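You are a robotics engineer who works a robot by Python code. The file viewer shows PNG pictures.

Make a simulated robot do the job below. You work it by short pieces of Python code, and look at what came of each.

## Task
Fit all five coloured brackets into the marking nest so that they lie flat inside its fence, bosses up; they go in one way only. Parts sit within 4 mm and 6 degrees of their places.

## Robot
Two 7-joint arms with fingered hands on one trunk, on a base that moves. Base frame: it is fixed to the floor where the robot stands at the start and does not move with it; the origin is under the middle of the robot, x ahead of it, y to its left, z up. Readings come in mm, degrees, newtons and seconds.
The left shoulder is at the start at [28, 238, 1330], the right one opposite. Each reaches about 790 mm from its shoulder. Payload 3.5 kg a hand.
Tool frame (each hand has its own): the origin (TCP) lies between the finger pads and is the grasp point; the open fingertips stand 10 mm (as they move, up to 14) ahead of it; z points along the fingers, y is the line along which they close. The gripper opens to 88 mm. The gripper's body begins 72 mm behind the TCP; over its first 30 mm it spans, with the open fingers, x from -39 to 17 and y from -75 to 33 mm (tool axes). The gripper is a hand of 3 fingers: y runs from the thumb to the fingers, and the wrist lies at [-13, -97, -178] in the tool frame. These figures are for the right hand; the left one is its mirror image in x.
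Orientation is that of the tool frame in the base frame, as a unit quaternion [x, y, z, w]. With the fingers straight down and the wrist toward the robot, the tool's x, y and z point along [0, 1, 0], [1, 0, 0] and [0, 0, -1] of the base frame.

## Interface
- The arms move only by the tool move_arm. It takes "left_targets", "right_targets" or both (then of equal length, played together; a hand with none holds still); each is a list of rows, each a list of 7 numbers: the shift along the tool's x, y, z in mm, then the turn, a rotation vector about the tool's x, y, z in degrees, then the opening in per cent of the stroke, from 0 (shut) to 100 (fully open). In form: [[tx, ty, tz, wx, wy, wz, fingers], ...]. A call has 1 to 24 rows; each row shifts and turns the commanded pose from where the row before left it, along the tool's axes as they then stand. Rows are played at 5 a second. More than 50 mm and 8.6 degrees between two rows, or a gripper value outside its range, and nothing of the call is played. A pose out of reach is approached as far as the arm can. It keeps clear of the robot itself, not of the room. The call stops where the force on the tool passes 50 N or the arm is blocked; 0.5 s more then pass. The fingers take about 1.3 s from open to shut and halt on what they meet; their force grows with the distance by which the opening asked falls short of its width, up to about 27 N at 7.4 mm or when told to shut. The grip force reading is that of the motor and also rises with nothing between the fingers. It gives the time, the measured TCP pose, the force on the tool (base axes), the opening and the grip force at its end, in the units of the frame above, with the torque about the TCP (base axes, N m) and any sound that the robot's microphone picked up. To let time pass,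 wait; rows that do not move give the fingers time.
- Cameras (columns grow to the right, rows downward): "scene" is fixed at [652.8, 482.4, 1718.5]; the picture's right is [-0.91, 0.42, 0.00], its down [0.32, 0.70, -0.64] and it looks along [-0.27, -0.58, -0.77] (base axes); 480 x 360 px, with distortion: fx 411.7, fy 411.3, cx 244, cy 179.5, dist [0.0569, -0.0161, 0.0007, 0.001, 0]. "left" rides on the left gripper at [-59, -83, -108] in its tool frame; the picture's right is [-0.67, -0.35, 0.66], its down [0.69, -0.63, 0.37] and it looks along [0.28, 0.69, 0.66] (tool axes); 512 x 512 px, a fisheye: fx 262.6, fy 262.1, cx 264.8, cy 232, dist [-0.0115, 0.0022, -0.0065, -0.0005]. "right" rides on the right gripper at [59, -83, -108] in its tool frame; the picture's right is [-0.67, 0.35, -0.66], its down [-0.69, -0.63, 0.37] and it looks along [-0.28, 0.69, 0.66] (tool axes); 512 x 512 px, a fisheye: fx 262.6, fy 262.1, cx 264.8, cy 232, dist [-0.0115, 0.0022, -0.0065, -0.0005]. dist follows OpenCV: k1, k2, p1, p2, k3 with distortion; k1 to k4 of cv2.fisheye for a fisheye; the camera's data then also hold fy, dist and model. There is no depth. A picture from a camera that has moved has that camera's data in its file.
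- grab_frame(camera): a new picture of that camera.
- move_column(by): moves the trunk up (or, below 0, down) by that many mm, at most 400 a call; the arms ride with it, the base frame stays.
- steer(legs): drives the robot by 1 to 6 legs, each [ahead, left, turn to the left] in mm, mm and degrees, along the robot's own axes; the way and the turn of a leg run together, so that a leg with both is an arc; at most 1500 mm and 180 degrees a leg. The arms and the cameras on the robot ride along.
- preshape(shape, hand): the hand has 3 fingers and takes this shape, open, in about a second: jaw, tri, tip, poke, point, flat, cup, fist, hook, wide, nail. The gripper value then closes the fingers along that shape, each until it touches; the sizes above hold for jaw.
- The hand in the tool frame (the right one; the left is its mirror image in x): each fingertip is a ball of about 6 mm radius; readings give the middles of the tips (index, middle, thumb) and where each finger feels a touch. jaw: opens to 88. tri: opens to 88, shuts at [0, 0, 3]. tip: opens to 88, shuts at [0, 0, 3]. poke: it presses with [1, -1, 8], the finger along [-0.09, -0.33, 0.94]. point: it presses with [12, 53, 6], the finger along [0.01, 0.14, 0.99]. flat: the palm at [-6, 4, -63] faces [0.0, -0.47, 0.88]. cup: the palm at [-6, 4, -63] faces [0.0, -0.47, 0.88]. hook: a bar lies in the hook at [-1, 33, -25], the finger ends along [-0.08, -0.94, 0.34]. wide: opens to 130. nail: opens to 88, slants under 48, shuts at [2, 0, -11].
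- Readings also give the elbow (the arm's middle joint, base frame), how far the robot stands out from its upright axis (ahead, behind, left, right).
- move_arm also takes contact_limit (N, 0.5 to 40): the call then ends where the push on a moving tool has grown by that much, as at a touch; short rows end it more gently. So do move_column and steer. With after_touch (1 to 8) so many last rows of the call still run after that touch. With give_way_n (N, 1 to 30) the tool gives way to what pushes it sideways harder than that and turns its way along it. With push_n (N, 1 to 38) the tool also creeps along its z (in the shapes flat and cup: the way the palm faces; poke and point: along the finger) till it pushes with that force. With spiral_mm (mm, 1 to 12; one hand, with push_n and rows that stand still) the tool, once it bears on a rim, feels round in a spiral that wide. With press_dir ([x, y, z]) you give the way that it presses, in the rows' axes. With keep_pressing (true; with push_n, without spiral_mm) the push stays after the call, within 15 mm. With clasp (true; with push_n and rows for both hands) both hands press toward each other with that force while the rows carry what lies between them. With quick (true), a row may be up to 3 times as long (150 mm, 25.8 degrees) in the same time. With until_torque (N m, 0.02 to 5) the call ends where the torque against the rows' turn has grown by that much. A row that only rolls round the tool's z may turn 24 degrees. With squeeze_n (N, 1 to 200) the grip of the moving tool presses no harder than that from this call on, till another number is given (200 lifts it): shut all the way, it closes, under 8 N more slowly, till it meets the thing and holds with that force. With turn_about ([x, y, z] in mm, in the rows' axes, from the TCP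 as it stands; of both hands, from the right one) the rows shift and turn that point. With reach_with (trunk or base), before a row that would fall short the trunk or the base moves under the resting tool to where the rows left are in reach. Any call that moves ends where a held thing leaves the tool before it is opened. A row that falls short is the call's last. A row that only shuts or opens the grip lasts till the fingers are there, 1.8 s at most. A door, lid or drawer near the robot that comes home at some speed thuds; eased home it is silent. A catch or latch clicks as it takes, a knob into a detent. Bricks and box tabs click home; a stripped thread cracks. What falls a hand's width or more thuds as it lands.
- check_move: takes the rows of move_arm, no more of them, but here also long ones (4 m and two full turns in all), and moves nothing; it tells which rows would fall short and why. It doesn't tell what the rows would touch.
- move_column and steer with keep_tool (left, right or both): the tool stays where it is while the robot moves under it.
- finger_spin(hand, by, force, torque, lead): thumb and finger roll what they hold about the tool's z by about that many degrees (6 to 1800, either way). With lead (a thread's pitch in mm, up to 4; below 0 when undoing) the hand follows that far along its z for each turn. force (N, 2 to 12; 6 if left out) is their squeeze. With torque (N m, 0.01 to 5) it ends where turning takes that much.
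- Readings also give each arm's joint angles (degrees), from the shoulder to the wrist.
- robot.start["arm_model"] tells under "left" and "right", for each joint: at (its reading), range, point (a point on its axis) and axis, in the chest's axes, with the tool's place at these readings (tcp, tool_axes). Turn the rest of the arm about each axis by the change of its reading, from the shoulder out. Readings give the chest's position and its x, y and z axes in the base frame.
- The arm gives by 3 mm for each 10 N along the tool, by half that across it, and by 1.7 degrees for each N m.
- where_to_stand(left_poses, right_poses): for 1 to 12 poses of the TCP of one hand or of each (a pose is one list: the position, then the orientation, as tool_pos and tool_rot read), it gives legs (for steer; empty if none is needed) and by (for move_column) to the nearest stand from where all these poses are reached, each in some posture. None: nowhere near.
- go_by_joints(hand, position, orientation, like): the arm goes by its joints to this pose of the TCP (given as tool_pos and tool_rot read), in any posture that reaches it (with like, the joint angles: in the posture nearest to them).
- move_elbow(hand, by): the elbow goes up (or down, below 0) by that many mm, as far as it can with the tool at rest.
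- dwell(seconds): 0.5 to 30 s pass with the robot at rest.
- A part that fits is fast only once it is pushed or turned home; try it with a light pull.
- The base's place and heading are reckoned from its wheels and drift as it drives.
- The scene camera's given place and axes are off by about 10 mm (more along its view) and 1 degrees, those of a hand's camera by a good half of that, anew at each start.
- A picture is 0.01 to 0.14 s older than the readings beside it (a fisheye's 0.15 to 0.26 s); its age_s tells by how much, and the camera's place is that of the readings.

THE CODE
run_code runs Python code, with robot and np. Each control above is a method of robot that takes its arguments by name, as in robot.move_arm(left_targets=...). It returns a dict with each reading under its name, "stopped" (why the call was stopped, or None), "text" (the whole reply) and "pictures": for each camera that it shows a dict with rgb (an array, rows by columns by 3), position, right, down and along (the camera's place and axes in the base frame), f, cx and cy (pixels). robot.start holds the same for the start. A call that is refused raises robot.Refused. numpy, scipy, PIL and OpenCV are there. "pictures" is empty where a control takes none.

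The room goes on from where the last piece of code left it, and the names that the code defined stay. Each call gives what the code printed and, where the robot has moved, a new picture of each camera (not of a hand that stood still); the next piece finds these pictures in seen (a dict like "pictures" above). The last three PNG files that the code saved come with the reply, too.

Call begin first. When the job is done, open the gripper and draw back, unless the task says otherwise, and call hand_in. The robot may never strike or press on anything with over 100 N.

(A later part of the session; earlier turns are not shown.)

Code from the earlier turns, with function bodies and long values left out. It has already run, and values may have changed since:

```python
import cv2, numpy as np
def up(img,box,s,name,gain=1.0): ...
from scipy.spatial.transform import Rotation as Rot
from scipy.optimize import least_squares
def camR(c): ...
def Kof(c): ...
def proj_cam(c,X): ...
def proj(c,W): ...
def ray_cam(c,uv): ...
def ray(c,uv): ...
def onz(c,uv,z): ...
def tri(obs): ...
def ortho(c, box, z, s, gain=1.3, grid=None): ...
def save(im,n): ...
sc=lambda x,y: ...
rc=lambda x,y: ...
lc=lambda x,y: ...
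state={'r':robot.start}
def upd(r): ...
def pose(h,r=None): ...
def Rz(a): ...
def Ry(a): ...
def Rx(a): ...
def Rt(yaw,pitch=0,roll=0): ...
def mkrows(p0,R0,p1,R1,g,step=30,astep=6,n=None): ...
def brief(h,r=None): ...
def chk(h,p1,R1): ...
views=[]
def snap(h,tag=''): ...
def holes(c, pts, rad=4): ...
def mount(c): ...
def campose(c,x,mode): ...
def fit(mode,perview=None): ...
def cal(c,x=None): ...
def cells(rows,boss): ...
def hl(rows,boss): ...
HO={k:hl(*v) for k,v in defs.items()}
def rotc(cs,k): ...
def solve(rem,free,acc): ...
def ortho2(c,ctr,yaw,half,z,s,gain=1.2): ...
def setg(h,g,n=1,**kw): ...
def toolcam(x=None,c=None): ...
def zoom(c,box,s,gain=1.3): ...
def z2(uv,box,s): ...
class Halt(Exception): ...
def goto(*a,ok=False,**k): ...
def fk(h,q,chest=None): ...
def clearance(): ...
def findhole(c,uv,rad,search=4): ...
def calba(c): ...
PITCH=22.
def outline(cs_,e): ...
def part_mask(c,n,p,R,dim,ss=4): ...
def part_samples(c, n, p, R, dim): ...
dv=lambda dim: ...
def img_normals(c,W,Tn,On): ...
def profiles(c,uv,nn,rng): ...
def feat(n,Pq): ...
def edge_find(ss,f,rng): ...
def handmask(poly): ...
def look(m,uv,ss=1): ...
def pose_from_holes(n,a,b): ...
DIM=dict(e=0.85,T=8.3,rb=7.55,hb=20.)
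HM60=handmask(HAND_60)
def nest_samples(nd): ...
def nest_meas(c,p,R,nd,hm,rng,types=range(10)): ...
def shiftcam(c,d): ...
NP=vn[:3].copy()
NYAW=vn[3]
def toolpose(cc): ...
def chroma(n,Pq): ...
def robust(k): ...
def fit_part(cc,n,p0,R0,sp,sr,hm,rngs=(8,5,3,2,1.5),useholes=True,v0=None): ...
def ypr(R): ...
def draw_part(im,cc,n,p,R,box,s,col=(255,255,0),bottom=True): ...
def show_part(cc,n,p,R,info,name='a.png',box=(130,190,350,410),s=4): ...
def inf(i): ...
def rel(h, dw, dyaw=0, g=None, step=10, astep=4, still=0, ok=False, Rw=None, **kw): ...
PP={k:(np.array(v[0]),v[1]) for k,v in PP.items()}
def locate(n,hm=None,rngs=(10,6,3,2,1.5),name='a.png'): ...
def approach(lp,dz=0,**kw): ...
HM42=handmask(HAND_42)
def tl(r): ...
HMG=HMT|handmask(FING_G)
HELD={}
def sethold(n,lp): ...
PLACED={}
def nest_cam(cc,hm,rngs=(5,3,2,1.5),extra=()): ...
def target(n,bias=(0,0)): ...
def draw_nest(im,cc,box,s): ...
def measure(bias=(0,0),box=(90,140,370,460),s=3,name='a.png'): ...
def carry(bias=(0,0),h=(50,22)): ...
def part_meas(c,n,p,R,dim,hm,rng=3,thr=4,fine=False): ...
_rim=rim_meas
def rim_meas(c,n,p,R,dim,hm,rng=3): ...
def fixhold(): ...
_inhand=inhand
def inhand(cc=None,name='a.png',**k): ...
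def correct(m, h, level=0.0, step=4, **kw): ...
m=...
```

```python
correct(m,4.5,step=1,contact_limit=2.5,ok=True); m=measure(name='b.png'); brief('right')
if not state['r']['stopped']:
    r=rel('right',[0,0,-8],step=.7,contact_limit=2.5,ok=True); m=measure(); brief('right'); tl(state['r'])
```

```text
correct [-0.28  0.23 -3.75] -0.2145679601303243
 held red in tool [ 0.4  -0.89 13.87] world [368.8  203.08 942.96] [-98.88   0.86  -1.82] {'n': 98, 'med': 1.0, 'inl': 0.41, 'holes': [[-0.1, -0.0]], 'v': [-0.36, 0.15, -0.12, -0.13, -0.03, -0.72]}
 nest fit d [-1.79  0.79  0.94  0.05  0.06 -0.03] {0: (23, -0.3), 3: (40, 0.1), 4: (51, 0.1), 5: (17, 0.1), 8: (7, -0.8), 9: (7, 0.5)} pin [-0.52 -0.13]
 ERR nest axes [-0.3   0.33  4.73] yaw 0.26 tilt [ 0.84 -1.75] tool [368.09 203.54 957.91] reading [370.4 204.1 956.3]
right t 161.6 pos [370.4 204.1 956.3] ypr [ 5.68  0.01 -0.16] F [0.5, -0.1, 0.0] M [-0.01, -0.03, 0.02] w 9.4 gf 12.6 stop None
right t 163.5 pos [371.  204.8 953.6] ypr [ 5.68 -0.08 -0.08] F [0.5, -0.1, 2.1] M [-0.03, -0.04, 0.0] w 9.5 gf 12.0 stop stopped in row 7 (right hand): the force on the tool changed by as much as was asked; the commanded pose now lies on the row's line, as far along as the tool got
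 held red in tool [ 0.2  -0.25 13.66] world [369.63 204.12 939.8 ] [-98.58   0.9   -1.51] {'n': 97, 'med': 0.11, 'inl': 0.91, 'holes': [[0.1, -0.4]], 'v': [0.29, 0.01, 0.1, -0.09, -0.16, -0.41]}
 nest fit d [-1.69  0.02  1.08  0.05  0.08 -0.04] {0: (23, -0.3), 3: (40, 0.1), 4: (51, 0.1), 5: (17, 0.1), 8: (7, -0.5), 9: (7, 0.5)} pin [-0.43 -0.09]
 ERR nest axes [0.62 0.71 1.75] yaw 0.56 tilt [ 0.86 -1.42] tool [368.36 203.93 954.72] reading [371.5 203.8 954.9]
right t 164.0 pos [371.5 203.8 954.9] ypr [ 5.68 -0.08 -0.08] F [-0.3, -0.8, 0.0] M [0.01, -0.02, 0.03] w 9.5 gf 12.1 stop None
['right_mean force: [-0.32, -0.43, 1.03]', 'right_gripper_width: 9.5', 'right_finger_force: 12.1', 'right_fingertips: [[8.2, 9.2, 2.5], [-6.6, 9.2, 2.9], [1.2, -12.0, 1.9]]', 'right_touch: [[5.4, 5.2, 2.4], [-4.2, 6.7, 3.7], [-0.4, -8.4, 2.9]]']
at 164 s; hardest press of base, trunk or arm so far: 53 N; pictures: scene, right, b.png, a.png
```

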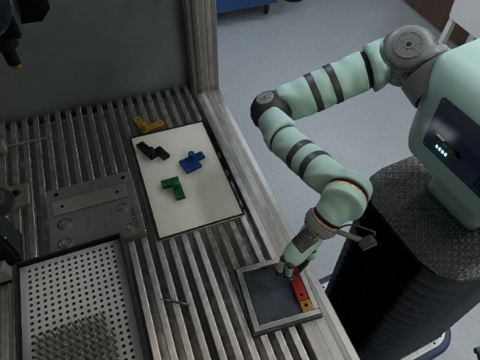

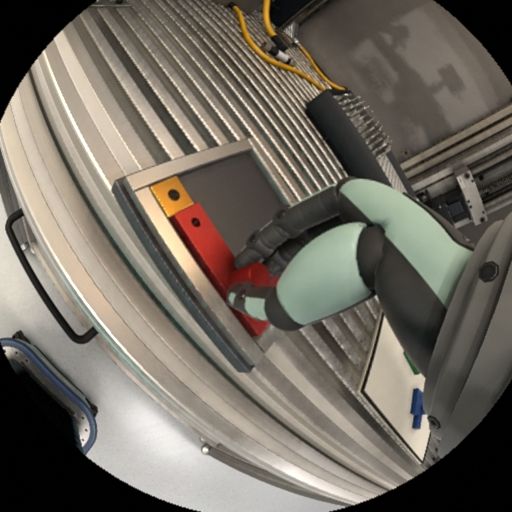

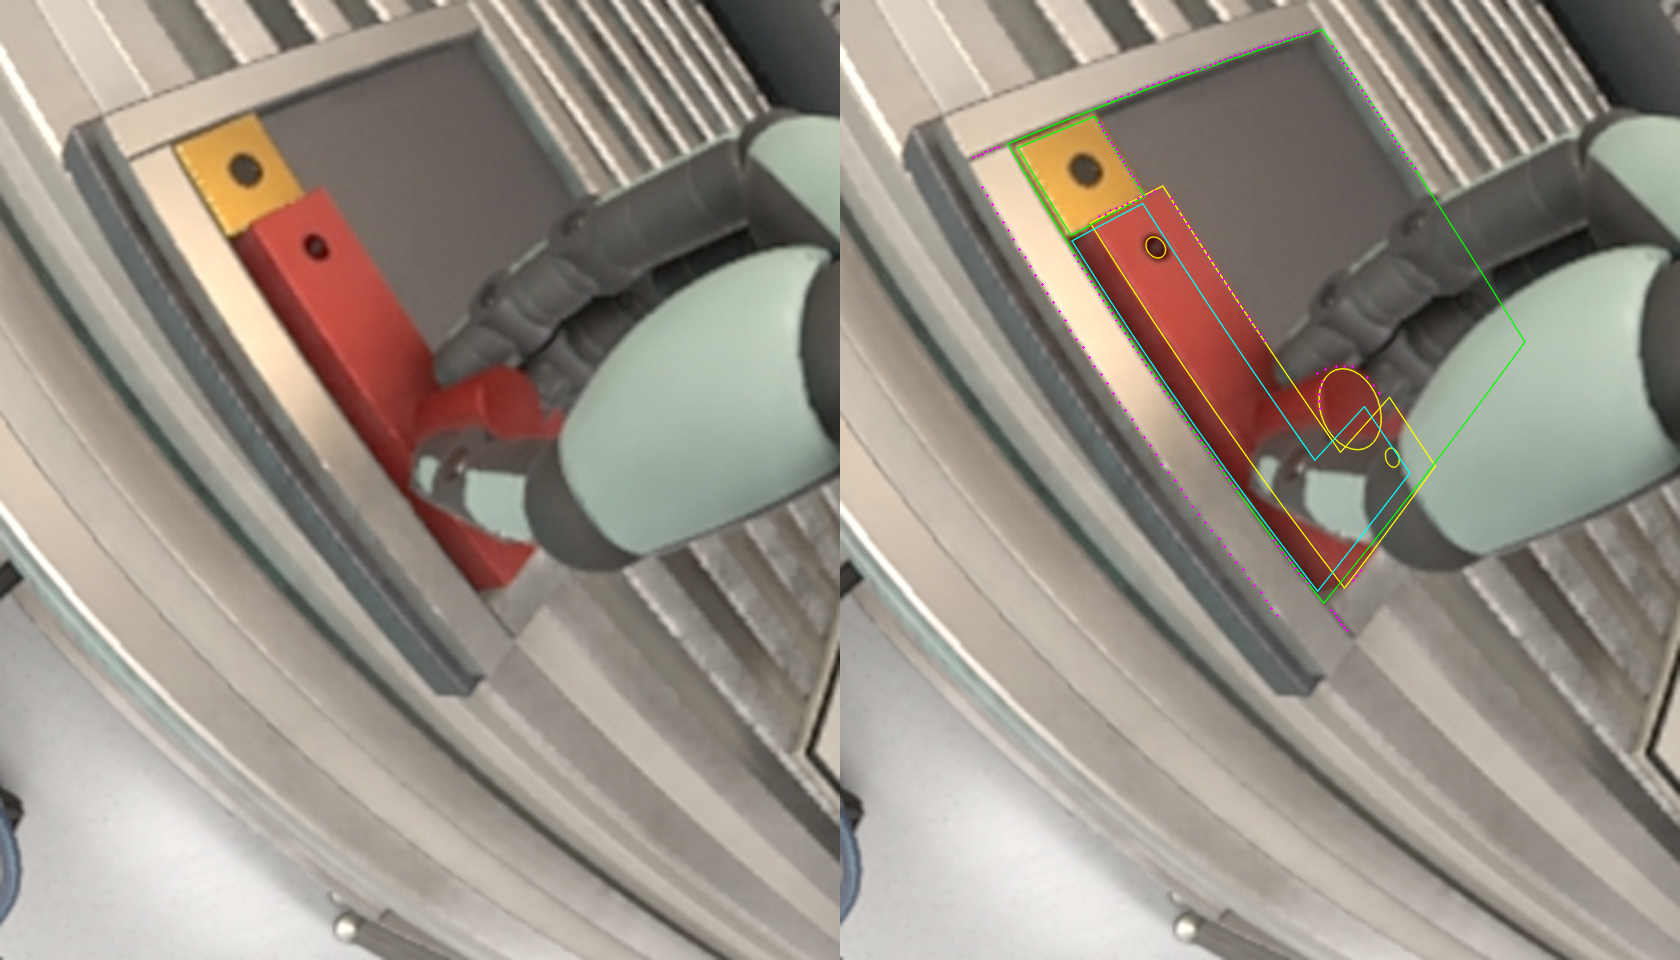

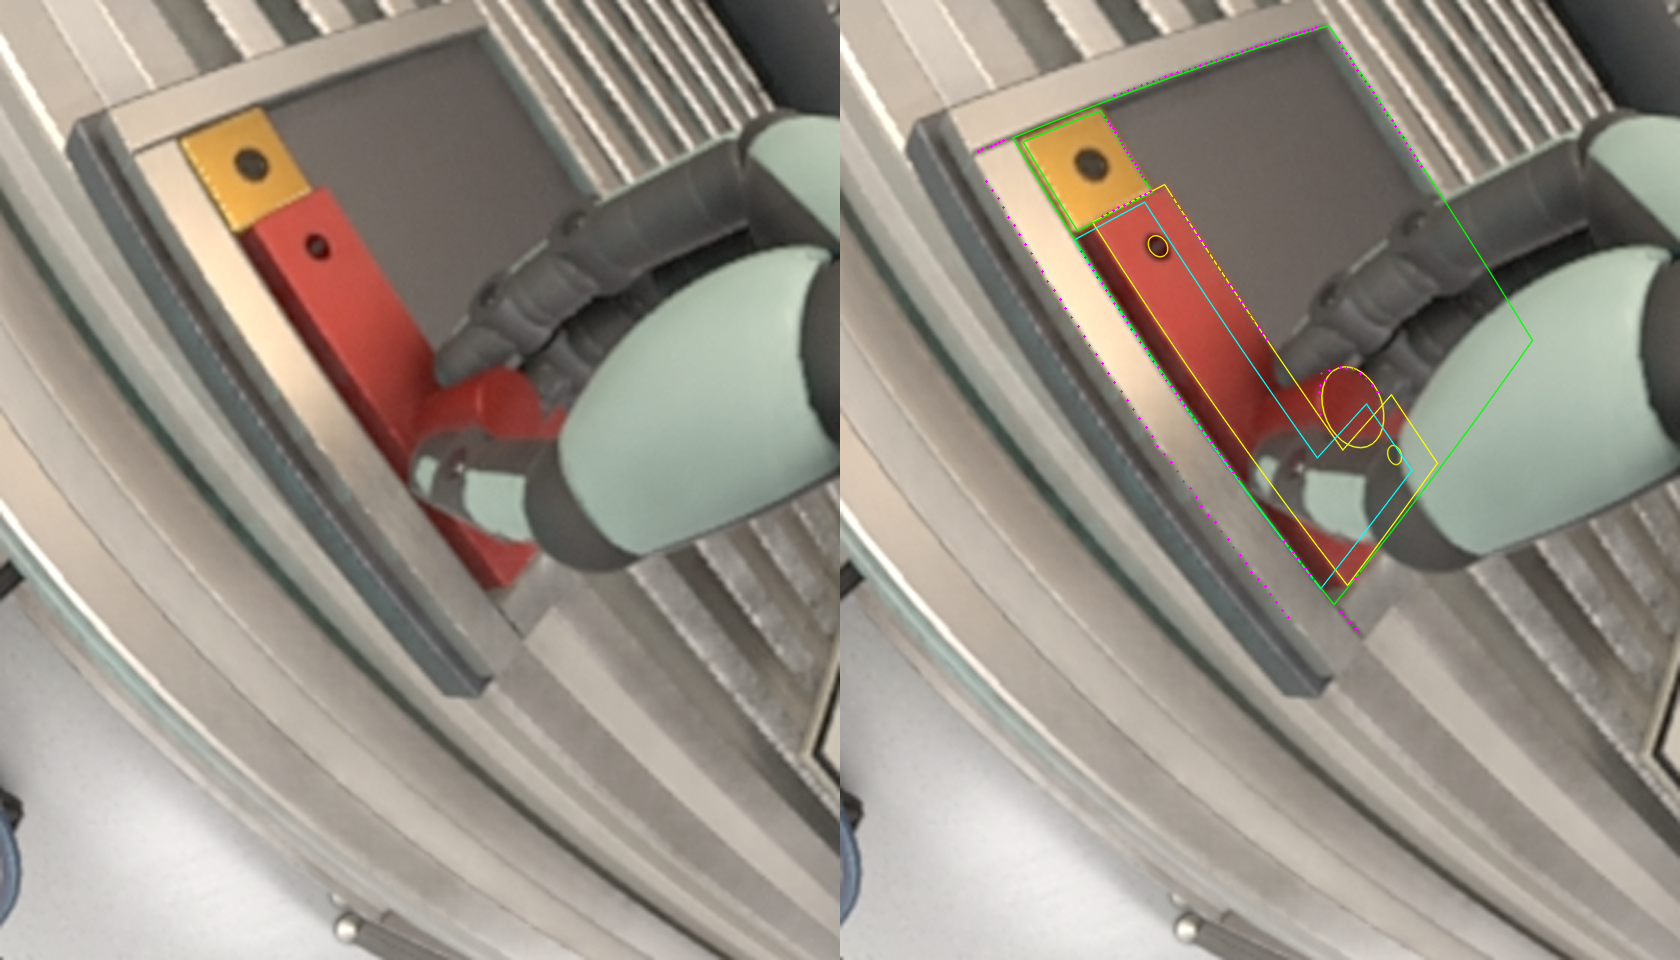

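```python
r=rel('right',Rz(NYAW)@np.array([-1.0,-.6,0]),dyaw=-.3,step=.5,contact_limit=3,ok=True); brief('right')
r=rel('right',[0,0,-3],step=.5,contact_limit=4,ok=True); m=measure(name='b.png'); tl(state['r'])
setg('right',32); brief('right'); tl(state['r'])
rel('right',[0,0,30],step=6,contact_limit=4); setg('right',60)
def survey(poses):
    out=[]
    for p,R in poses:
        goto('right',p,R,quiet=True); cc=cal(snap('right','survey')); c2,_=nest_cam(cc,HM60); out.append(c2)
    return out
PLACED['red']=(target('red')[0]+[0,0,1.5],Rz(target('red')[1]))
SV=survey([([430,180,1000],Rt(30)),([440,210,1000],Rt(75))])
save(np.hstack([ortho2(c,NP,NYAW,72,940.5,5.5,1.2) for c in SV]),'a.png')
```

```text
right t 165.0 pos [369.2 202.4 954.6] ypr [ 5.27 -0.15 -0.17] F [0.3, 1.6, 1.6] M [0.01, -0.07, 0.02] w 9.5 gf 12.0 stop None
right t 167.0 pos [369.1 202.5 954.5] ypr [ 5.27 -0.15 -0.17] F [-0.2, -0.1, 1.2] M [0.0, -0.01, 0.0] w 9.6 gf 12.2 stop stopped in row 6 (right hand): the force on the tool changed by as much as was asked; the commanded pose now lies on the row's line, as far along as the tool got
 held red in tool [ 0.28 -0.63 13.77] world [367.8  203.39 939.76] [-98.28   0.94  -1.54] {'n': 51, 'med': 0.18, 'inl': 0.69, 'holes': [[0.1, -0.9]], 'v': [-0.09, 0.05, -0.02, 0.02, -0.19, 0.37]}
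 nest fit d [-1.14  0.01  0.88  0.03  0.07 -0.01] {0: (24, -0.3), 3: (40, 0.1), 4: (51, 0.0), 5: (17, 0.1), 8: (7, -0.8), 9: (7, 0.5)} pin [-0.45 -0.15]
 ERR nest axes [-0.58 -0.23  1.47] yaw 0.83 tilt [ 0.91 -1.46] tool [367.43 203.15 954.55] reading [369.2 202.5 954.5]
['right_mean force: [0.03, 0.6, 1.22]', 'right_gripper_width: 9.6', 'right_finger_force: 11.7', 'right_fingertips: [[7.9, 7.4, 3.2], [-6.6, 9.2, 2.9], [0.7, -12.0, 2.7]]', 'right_touch: [[5.0, 6.6, 3.4], [-4.2, 6.3, 3.6], [-0.1, -8.0, 2.1]]']
right t 168.8 pos [370.2 201.9 953. ] ypr [ 5.27 -0.07 -0.25] F [-1.1, 0.8, 0.1] M [-0.02, -0.02, 0.02] w 28.4 gf 0.1 stop None
['right_mean force: [-0.06, 0.09, 0.79]', 'right_gripper_width: 28.4', 'right_finger_force: 0.1', 'right_fingertips: [[8.5, 20.6, 3.3], [-6.9, 19.5, 2.5], [0.0, -21.4, 1.8]]']
 nest fit d [-0.38  0.31 -0.33 -0.03  0.04  0.01] {0: (50, -0.4), 1: (34, 0.1), 2: (39, -0.1), 3: (40, 0.1), 4: (51, -0.1), 5: (17, -0.0), 8: (7, -0.5), 9: (7, 0.2)} pin [-0.09 -0.05]
 nest fit d [-1.24 -0.39  1.16 -0.01  0.01 -0.04] {0: (29, -0.3), 1: (51, 0.1), 2: (40, 0.1), 3: (40, -0.0), 4: (51, 0.1), 5: (17, -0.0), 7: (7, -0.5), 8: (7, -1.0), 9: (7, -0.5)} pin [-0.28  0.34]
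at 176 s; hardest press of base, trunk or arm so far: 53 N; pictures: scene, right, b.png, a.png
```

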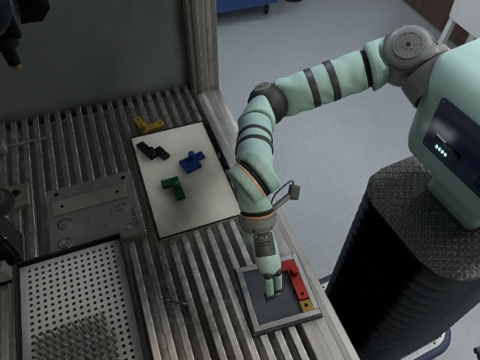

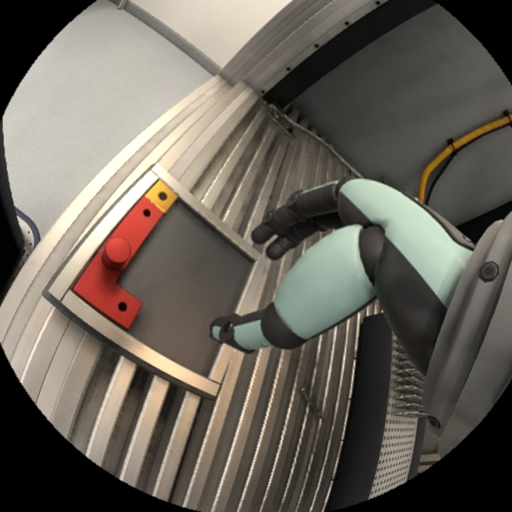

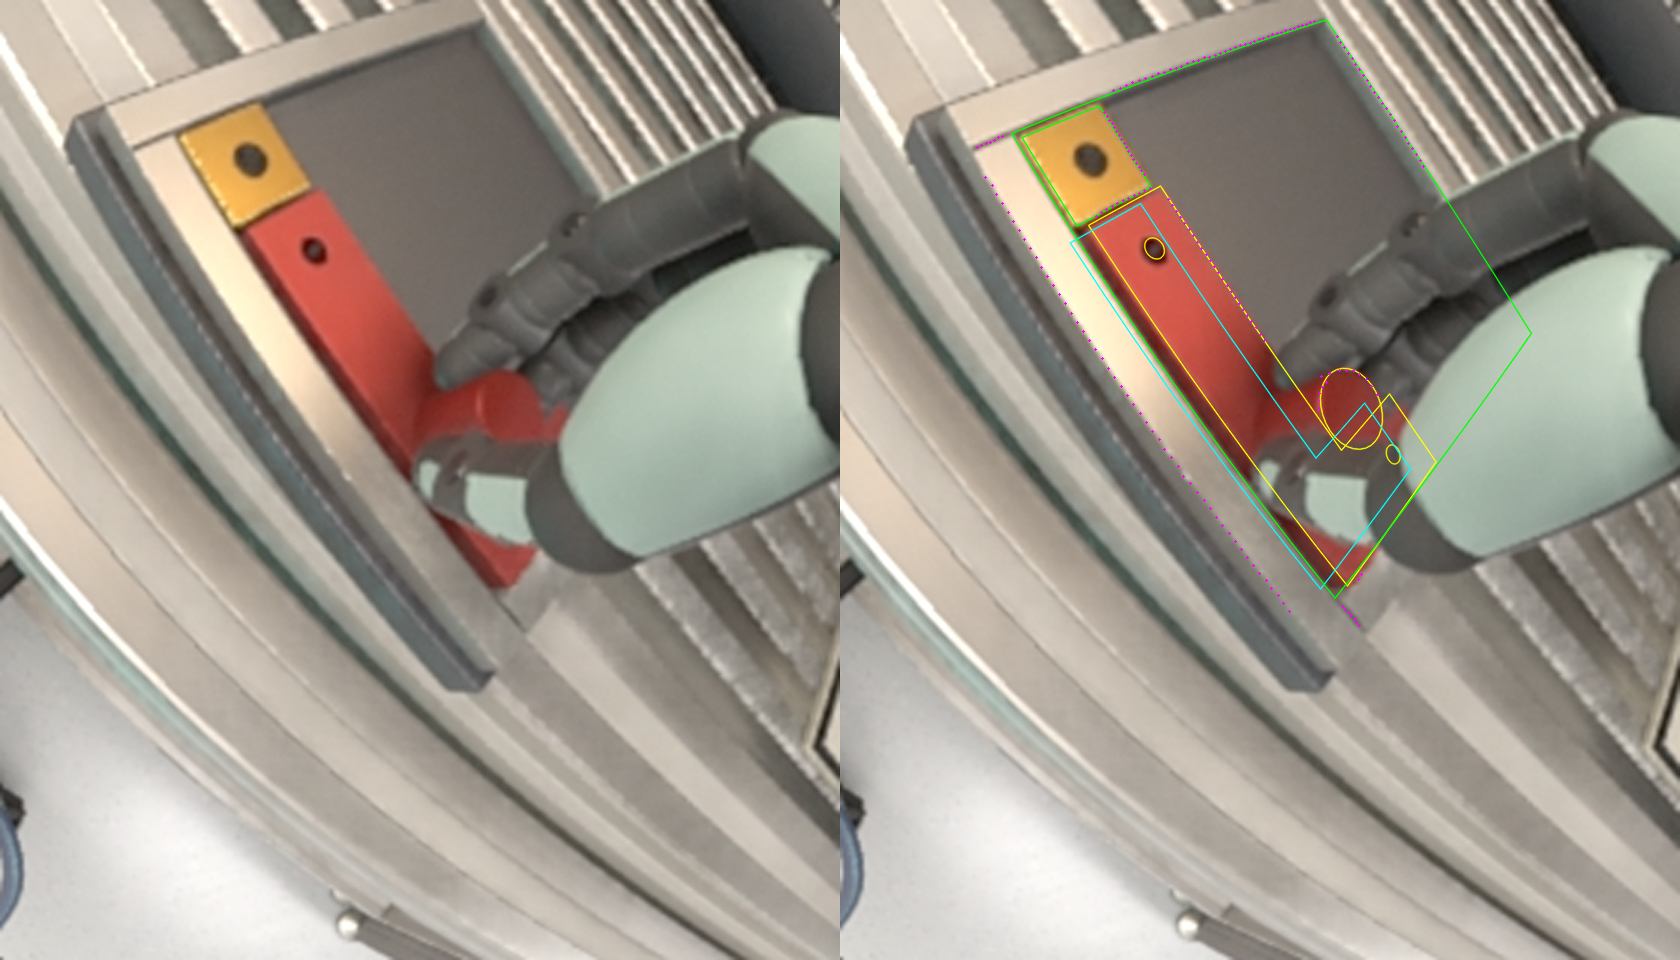

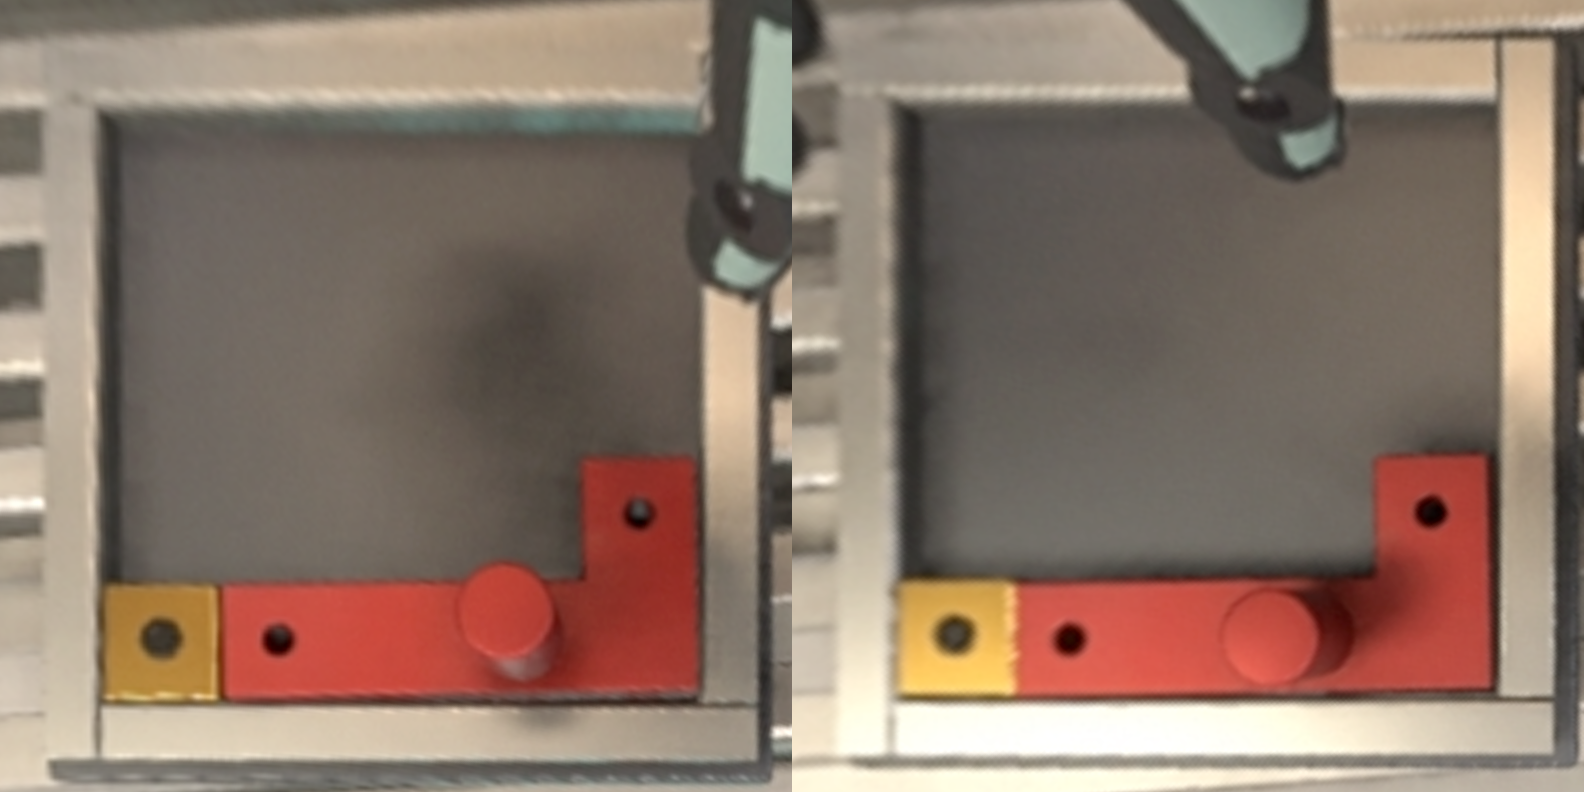

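```python
def seated(n,SV,hm=None,z=None):
    hm=HM60 if hm is None else hm
    p,R=PLACED[n]; hs=[]
    for c in SV:
        for h in HO[n]:
            b=np.r_[np.array(h)*PITCH,0]; W=R@b+p; u=proj(c,W)[0]; d=c['position']-W
            if look(hm,u+6*np.array([[1,0],[-1,0],[0,1],[0,-1],[0,0]])).any(): continue
            if any(np.linalg.norm((W+d/d[2]*zz-pp)[:2])<11.5 for pp,_ in PLACED.values() for zz in (4,8,12,16,20)): continue
            hs.append((c,b,findhole(c,u,int(np.clip(round(262*2.6/np.linalg.norm(d)+2.2),4,7)),4)))
    def res(v): return np.r_[np.concatenate([proj(c,Rz(v[3])@b+v[:3])[0]-u for c,b,u in hs]),(v[2]-(z or 940.5))*(3 if z else .03)]
    so=least_squares(res,np.r_[p,ypr(R)[0]],loss='soft_l1',f_scale=.4); v=so.x; pt,yt=target(n)
    print(n,'offset',(Rz(NYAW).T@(v[:3]-pt))[:2],'top z',v[2].round(2),'yaw',(v[3]-yt).round(2),'holes',len(hs),'res',np.abs(so.fun[:-1]).max().round(2))
    PLACED[n]=(v[:3],Rz(v[3])); return hs
seated('red',SV);
def hover(n,yaw):
    p=PP[n][0]; HELD.clear()
    q,_=pose('right'); goto('right',[q[0],q[1],max(q[2],1010)],quiet=True)
    goto('right',[p[0],p[1],1010],Rt(yaw),g=60); print(clearance())
    goto('right',[p[0],p[1],p[2]+42],Rt(yaw),step=12); print(clearance())
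    return locate(n)
goto('right',[500,-200,1020],Rt(0)); print(clearance())
lp=hover('yellow',2)
```

```text
red offset [ 0.33 -0.42] top z 939.93 yaw 0.9 holes 4 res 0.42
right t 179.7 pos [ 501.6 -201.4 1019.6] ypr [ 0.08 -0.24  0.08] F [-0.3, 0.9, 0.2] M [0.01, -0.01, -0.02] w 50.8 gf 0.1 stop None
post 142 wall 188 low 244 elbow [ 130. -302. 1159.] q [46.1, 75.5, -30.4, 92.9, 88.6, -76.2, 47.6]
right t 181.4 pos [ 513.6 -334.3 1006.5] ypr [1.95 0.32 0.33] F [-0.1, 0.5, 0.5] M [-0.05, 0.01, 0.0] w 50.8 gf 0.1 stop None
post 83 wall 139 low 238 elbow [ 135. -300. 1153.] q [46.0, 73.5, -24.9, 64.3, 100.5, -72.9, 13.1]
right t 182.5 pos [ 515.1 -336.2  972.2] ypr [ 1.78 -0.08 -0.08] F [0.5, 0.1, -0.4] M [0.0, 0.03, 0.01] w 50.8 gf 0.1 stop None
post 83 wall 138 low 221 elbow [ 135. -297. 1137.] q [43.3, 71.0, -24.9, 62.8, 97.7, -68.0, 10.0]
yellow at [ 513.45 -335.66  929.31] [ 8.59 -0.05  0.01] {'n': 88, 'med': 0.19, 'inl': 0.92, 'holes': [[-0.1, 0.2]], 'v': [-1.61, -0.47, -0.49, 0.02, -0.05, -0.12]}
 tool(cam) [ 512.88 -335.29  972.26] [1.79 0.06 0.05]  reading [ 515.4 -335.9  972.5]  boss-tool [  0.57  -0.37 -42.95]
at 183 s; hardest press of base, trunk or arm so far: 53 N; pictures: scene, right, a.png
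```

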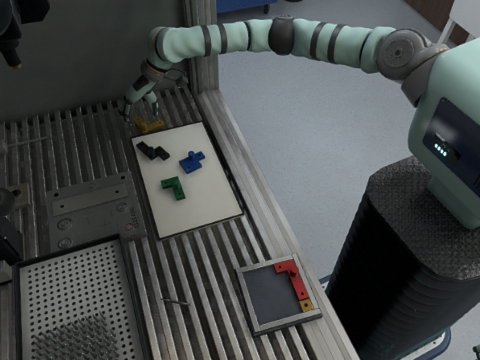

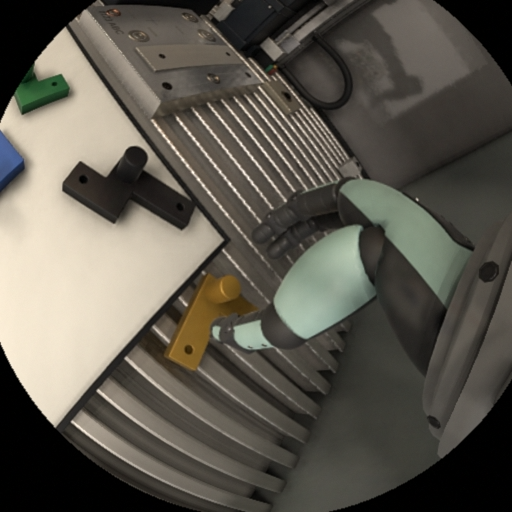

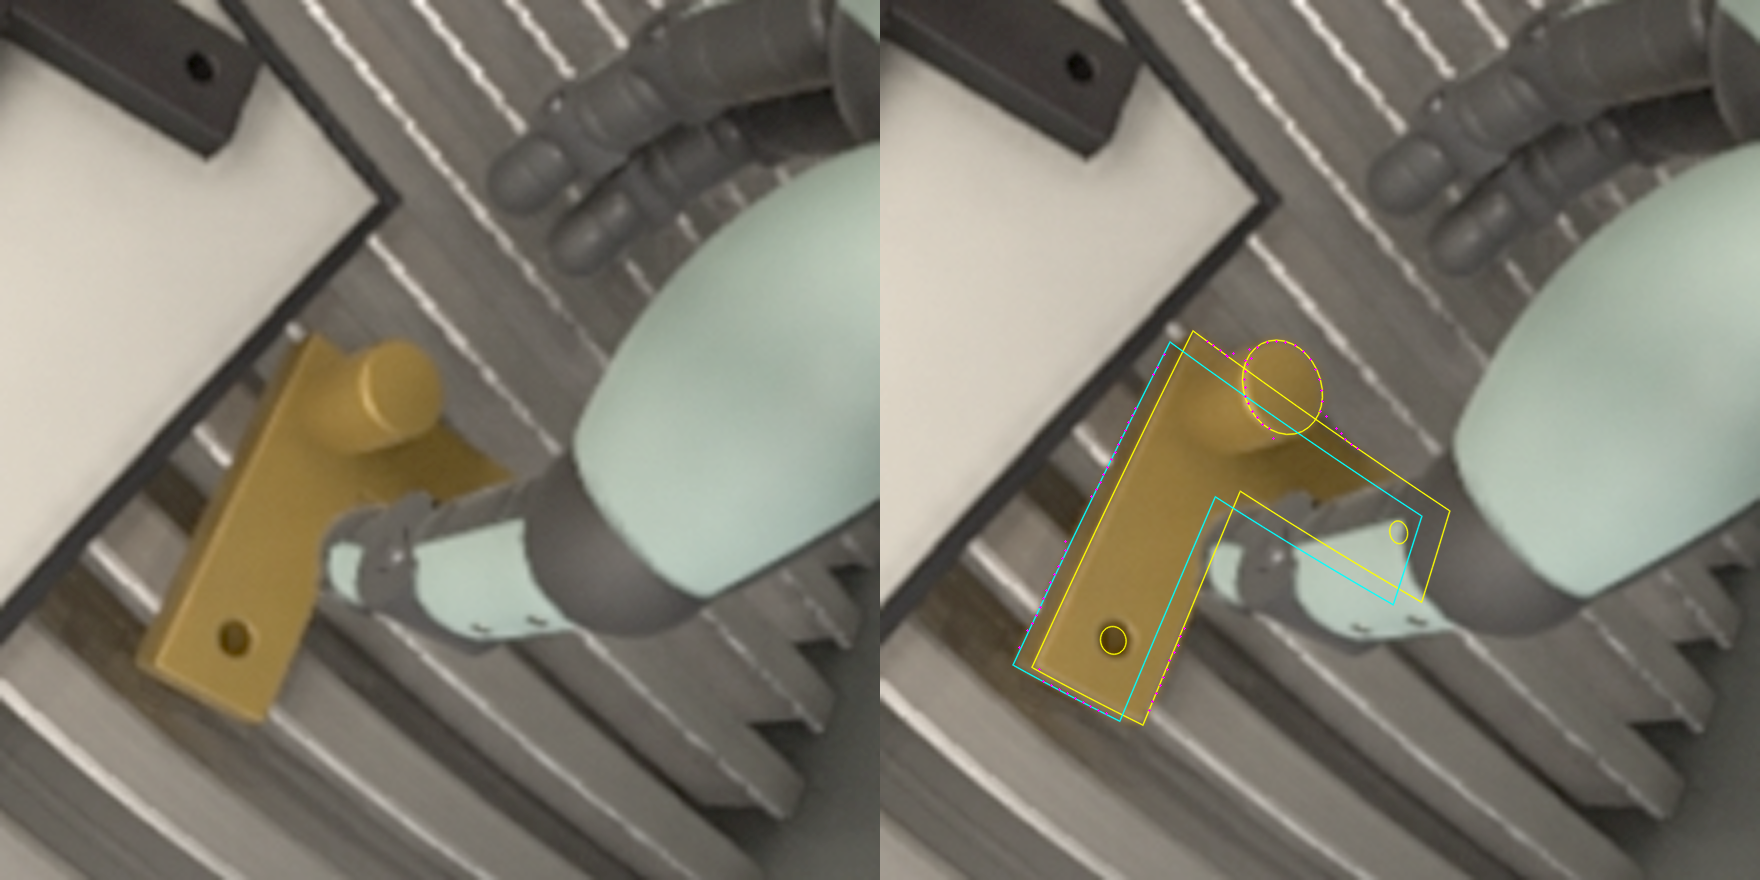

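```python
ZTOP=940.; GOFF=np.array([0.2,-0.1,14.])
def pick(n,lp,sq=14):
    PP[n]=(np.r_[lp[0][:2],PP[n][0][2]],ypr(lp[1])[0])
    setg('right',42); approach(lp,contact_limit=6)
    lp=locate(n,HM42,(6,4,3,2,1.5),'b.png'); o=lp[3].T@(lp[0]-lp[2]); print(' boss in tool',o)
    if np.abs(o-GOFF).max()>4: raise Halt('part not where expected')
    if np.abs(o-GOFF).max()>.9:
        approach(lp,contact_limit=6); lp=locate(n,HM42,(5,3,2,1.5),'b.png'); print(' boss in tool',lp[3].T@(lp[0]-lp[2]))
    setg('right',0,squeeze_n=sq); r=upd(robot.dwell(seconds=.5)); tl(r)
    lp2=locate(n,HMG,(5,3,2,1.5),'b.png'); sethold(n,lp2)
    rel('right',[0,0,8],step=4); inhand(name=None)
    rel('right',[0,0,47],step=10); inhand(); tl(state['r']); print(ypr(Rt(0)@HELD['R']))
pick('yellow',lp)
```

```text
move [  0.69  -0.58 -28.95]
yellow at [ 514.56 -335.54  929.14] [ 8.44 -0.02 -0.04] {'n': 67, 'med': 0.13, 'inl': 0.94, 'holes': [[-0.1, 0.2]], 'v': [1.11, 0.12, -0.66, -0.04, -0.02, -0.15]}
 tool(cam) [ 514.78 -336.    944.13] [ 1.75 -0.17  0.01]  reading [ 515.8 -335.8  945.3]  boss-tool [ -0.23   0.46 -14.99]
 boss in tool [ 0.46 -0.26 14.99]
 move [-0.16  0.26 -0.99]
yellow at [ 515.75 -335.7   929.4 ] [ 8.56 -0.02 -0.05] {'n': 71, 'med': 0.16, 'inl': 0.93, 'holes': [[-0.2, 0.1]], 'v': [2.3, -0.04, -0.4, -0.04, -0.02, -0.03]}
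 tool(cam) [ 516.16 -336.21  942.73] [ 1.74 -0.11  0.12]  reading [ 515.  -335.8  942.2]  boss-tool [ -0.4    0.51 -13.34]
 boss in tool [ 0.5  -0.41 13.34]
['right_mean force: [0.06, 0.13, -0.29]', 'right_gripper_width: 8.5', 'right_finger_force: 11.1', 'right_fingertips: [[6.8, 8.0, 2.9], [-6.8, 10.1, 2.9], [0.0, -13.6, 1.7]]', 'right_touch: [[3.6, 4.1, 3.0], [-4.8, 5.2, 2.3], [0.6, -9.6, 1.7]]']
yellow at [ 513.53 -336.83  929.43] [8.74 0.03 0.01] {'n': 80, 'med': 0.14, 'inl': 0.98, 'holes': [[-0.0, 0.4]], 'v': [0.08, -1.17, -0.37, 0.0, 0.03, 0.15]}
 tool(cam) [ 516.17 -336.28  942.52] [ 1.74 -0.12  0.14]  reading [ 515.  -335.8  942.1]  boss-tool [ -2.64  -0.55 -13.09]
 held yellow in tool [-0.51 -2.57 13.17] world [ 512.29 -336.52  938.64] [9.37 1.79 0.16] {'n': 85, 'med': 0.18, 'inl': 0.96, 'holes': [[0.0, 0.3]], 'v': [0.11, 0.0, -0.08, -0.01, 1.81, 0.58]}
 held yellow in tool [-0.79 -2.21 13.04] world [ 511.34 -336.93  985.3 ] [8.58 1.25 0.34] {'n': 98, 'med': 0.2, 'inl': 0.96, 'holes': [[-0.2, -0.1]], 'v': [0.48, -0.27, 0.05, 0.25, 1.19, -0.22]}
['right_mean force: [-0.09, -0.12, -0.47]', 'right_gripper_width: 8.3', 'right_finger_force: 14.0', 'right_fingertips: [[7.6, 6.4, 3.4], [-8.0, 8.4, 1.9], [0.3, -11.7, 1.7]]', 'right_touch: [[4.9, 4.3, 3.1], [-6.6, 6.6, 3.3], [-0.1, -8.0, 1.9]]']
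[6.79 1.31 0.3 ]
at 193 s; hardest press of base, trunk or arm so far: 53 N; pictures: scene, right, b.png, a.png
```

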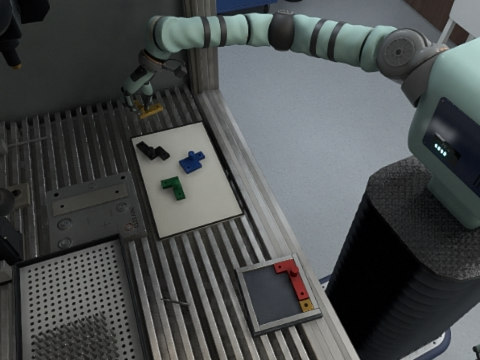

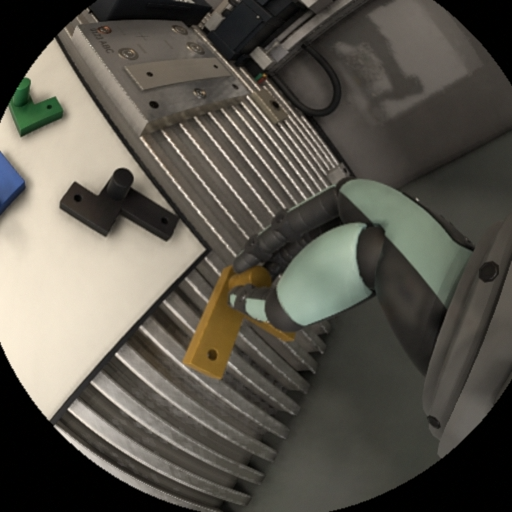

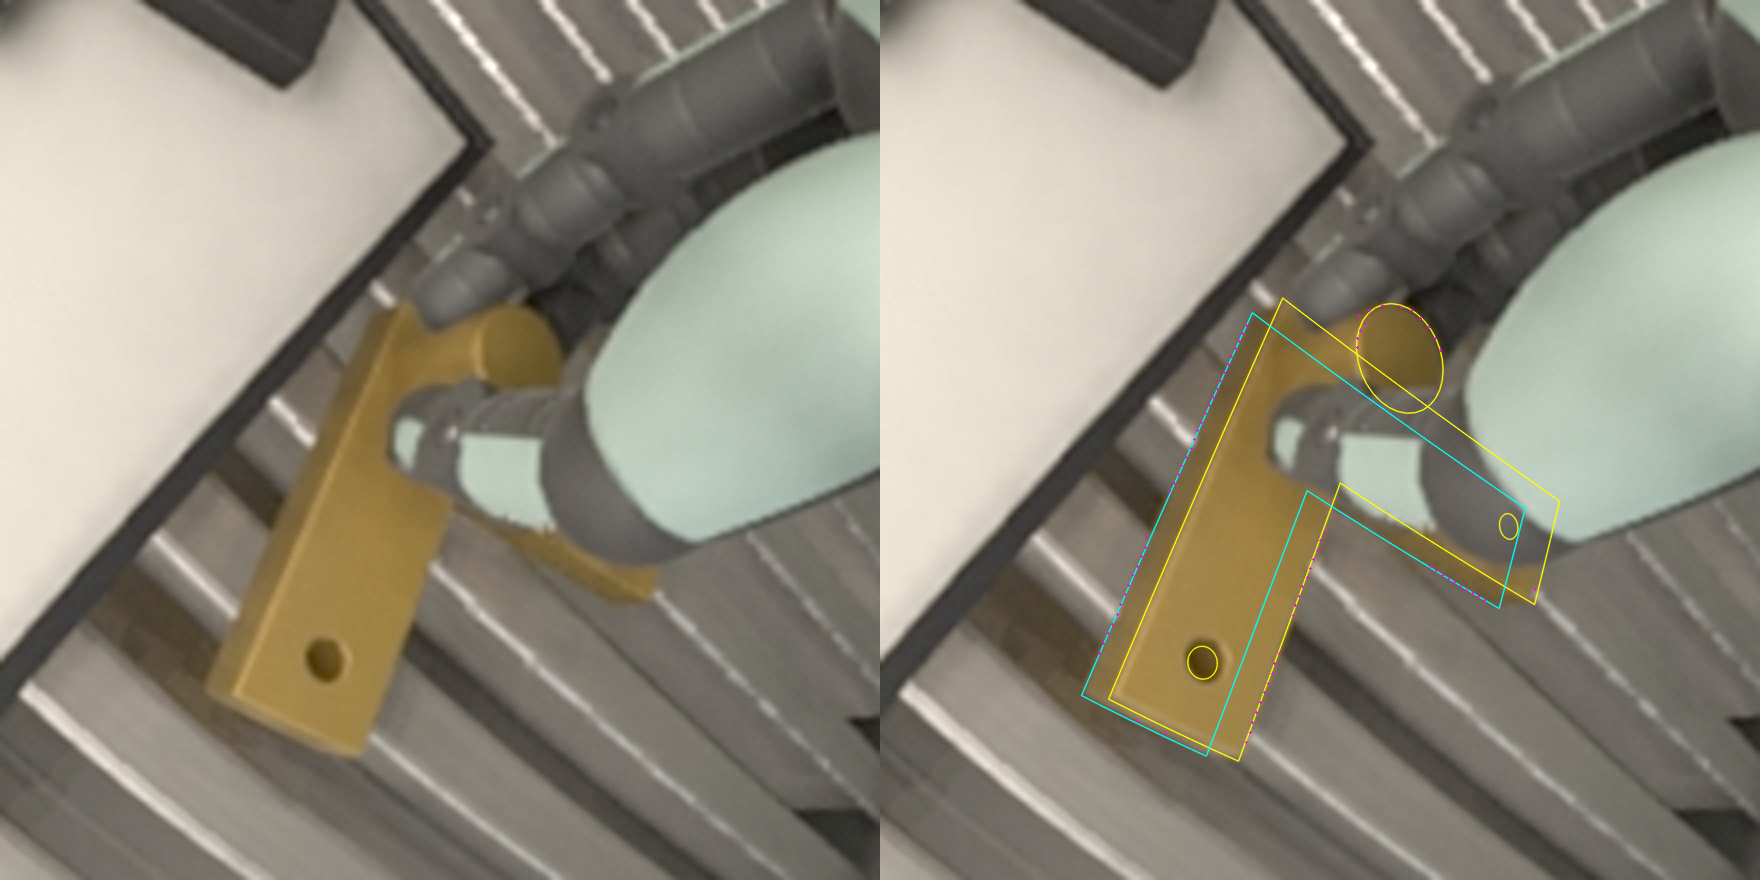

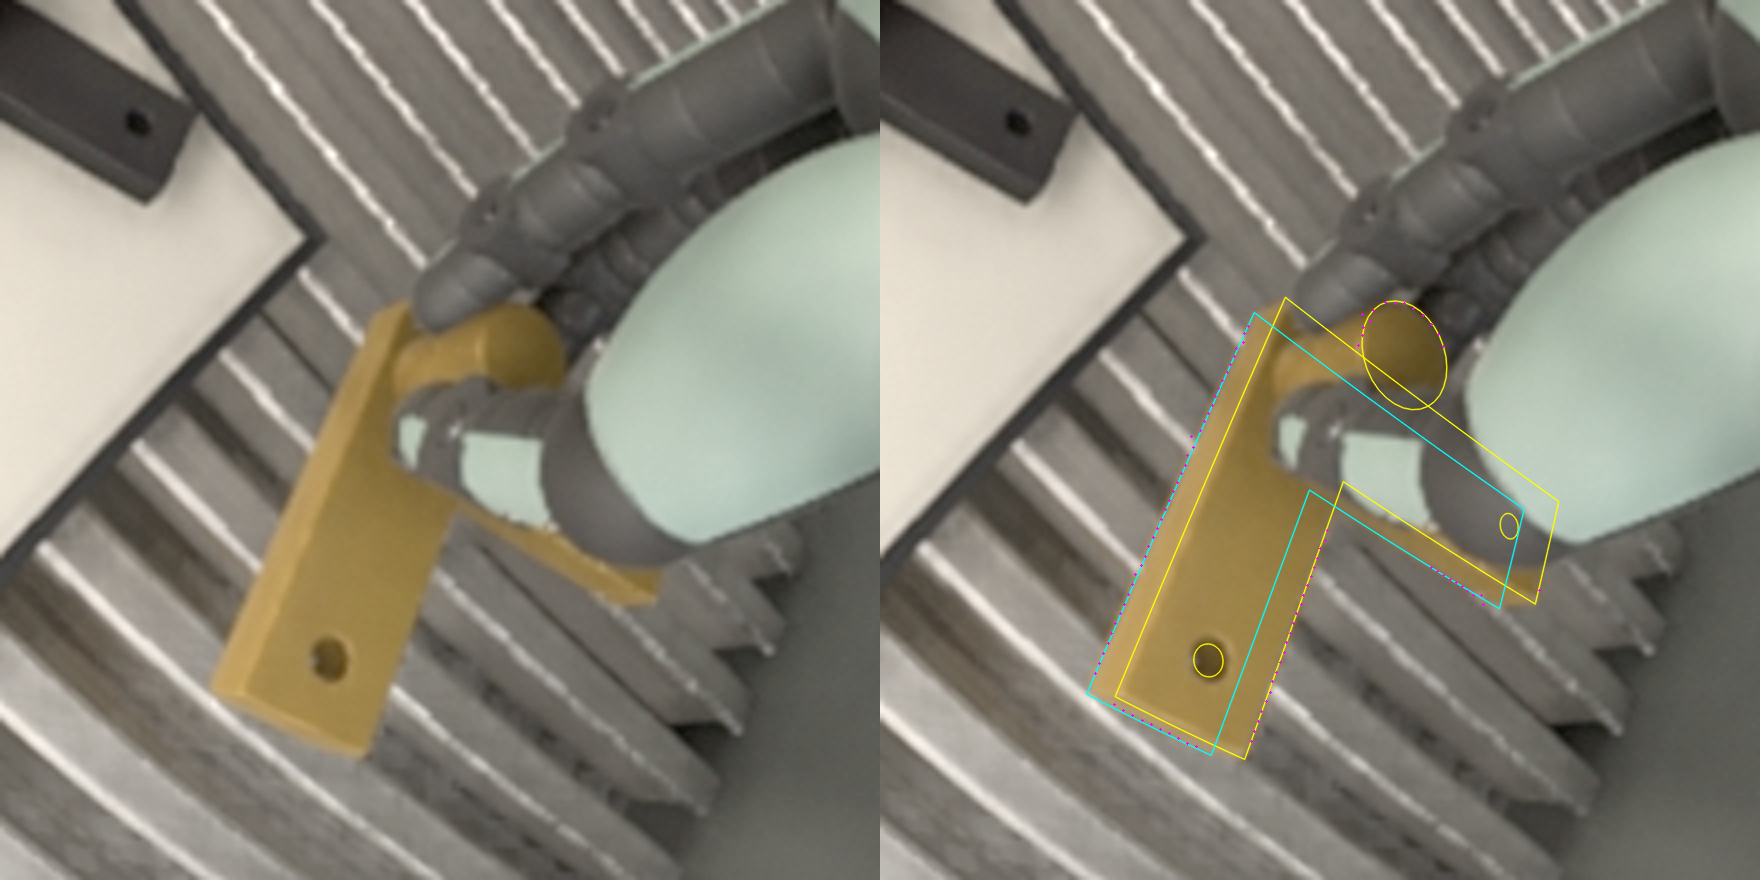

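```python
goto('right',[510,-250,1015],Rt(2)); goto('right',[500,-40,1015],Rt(25)); print(clearance())
inhand(name='b.png'); print(ypr(Rt(0)@HELD['R'])); fixhold()
carry(h=(60,24)); m=measure()
```

```text
right t 194.6 pos [ 512.2 -249.7 1014. ] ypr [ 2.27 -0.16 -0.17] F [0.3, -0.3, 0.1] M [0.01, 0.02, -0.03] w 8.3 gf 13.7 stop None
right t 197.3 pos [ 499.4  -38.7 1014.7] ypr [24.91  0.19 -0.12] F [0.5, 1.0, -0.8] M [0.04, 0.01, 0.03] w 8.2 gf 14.5 stop None
post 186 wall 232 low 218 elbow [ 188. -258. 1133.] q [55.4, 62.2, -36.7, 99.3, 90.5, -80.9, 41.1]
 held yellow in tool [-1.  -1.9 13.2] world [ 496.47  -40.54 1002.45] [31.34  1.44  0.09] {'n': 94, 'med': 0.13, 'inl': 0.97, 'holes': [[-0.1, -0.0]], 'v': [0.91, -0.12, -0.12, -0.36, 1.08, -0.52]}
[6.49 1.27 0.15]
right t 201.0 pos [ 397.7  266.5 1014.2] ypr [74.6  -0.24 -0.08] F [-0.6, -0.4, -1.3] M [-0.03, 0.01, -0.02] w 8.5 gf 14.5 stop None
right t 202.1 pos [399.1 267.  977.4] ypr [74.6   0.24  0.08] F [-0.3, 0.6, -0.8] M [0.0, 0.04, -0.02] w 8.5 gf 14.0 stop None
post 343 wall 405 low 174 elbow [ 273.  -85. 1089.] q [67.7, 26.3, -51.0, 94.9, 92.7, -82.7, 21.1]
 held yellow in tool [-1.19 -1.78 13.12] world [399.12 265.22 964.41] [82.27  1.75  0.52] {'n': 84, 'med': 0.1, 'inl': 0.98, 'holes': [[-0.8, 0.5]], 'v': [0.22, 0.06, 0.08, -0.16, 0.16, 1.27]}
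 nest fit d [-1.19  1.07  0.26 -0.04  0.05 -0.06] {0: (49, -0.5), 1: (51, 0.0), 2: (33, 0.0), 3: (1, 0.4), 4: (51, 0.1), 5: (17, -0.0), 6: (4, 1.3), 7: (7, -0.3), 8: (7, -1.0), 9: (7, -0.0)} pin [-0.19  0.05]
 ERR nest axes [-1.64  0.82 24.75] yaw 1.37 tilt [1.77 0.43] tool [397.48 268.33 977.86] reading [400.1 267.8 978.6]
at 203 s; hardest press of base, trunk or arm so far: 53 N; pictures: scene, right, b.png, a.png
```

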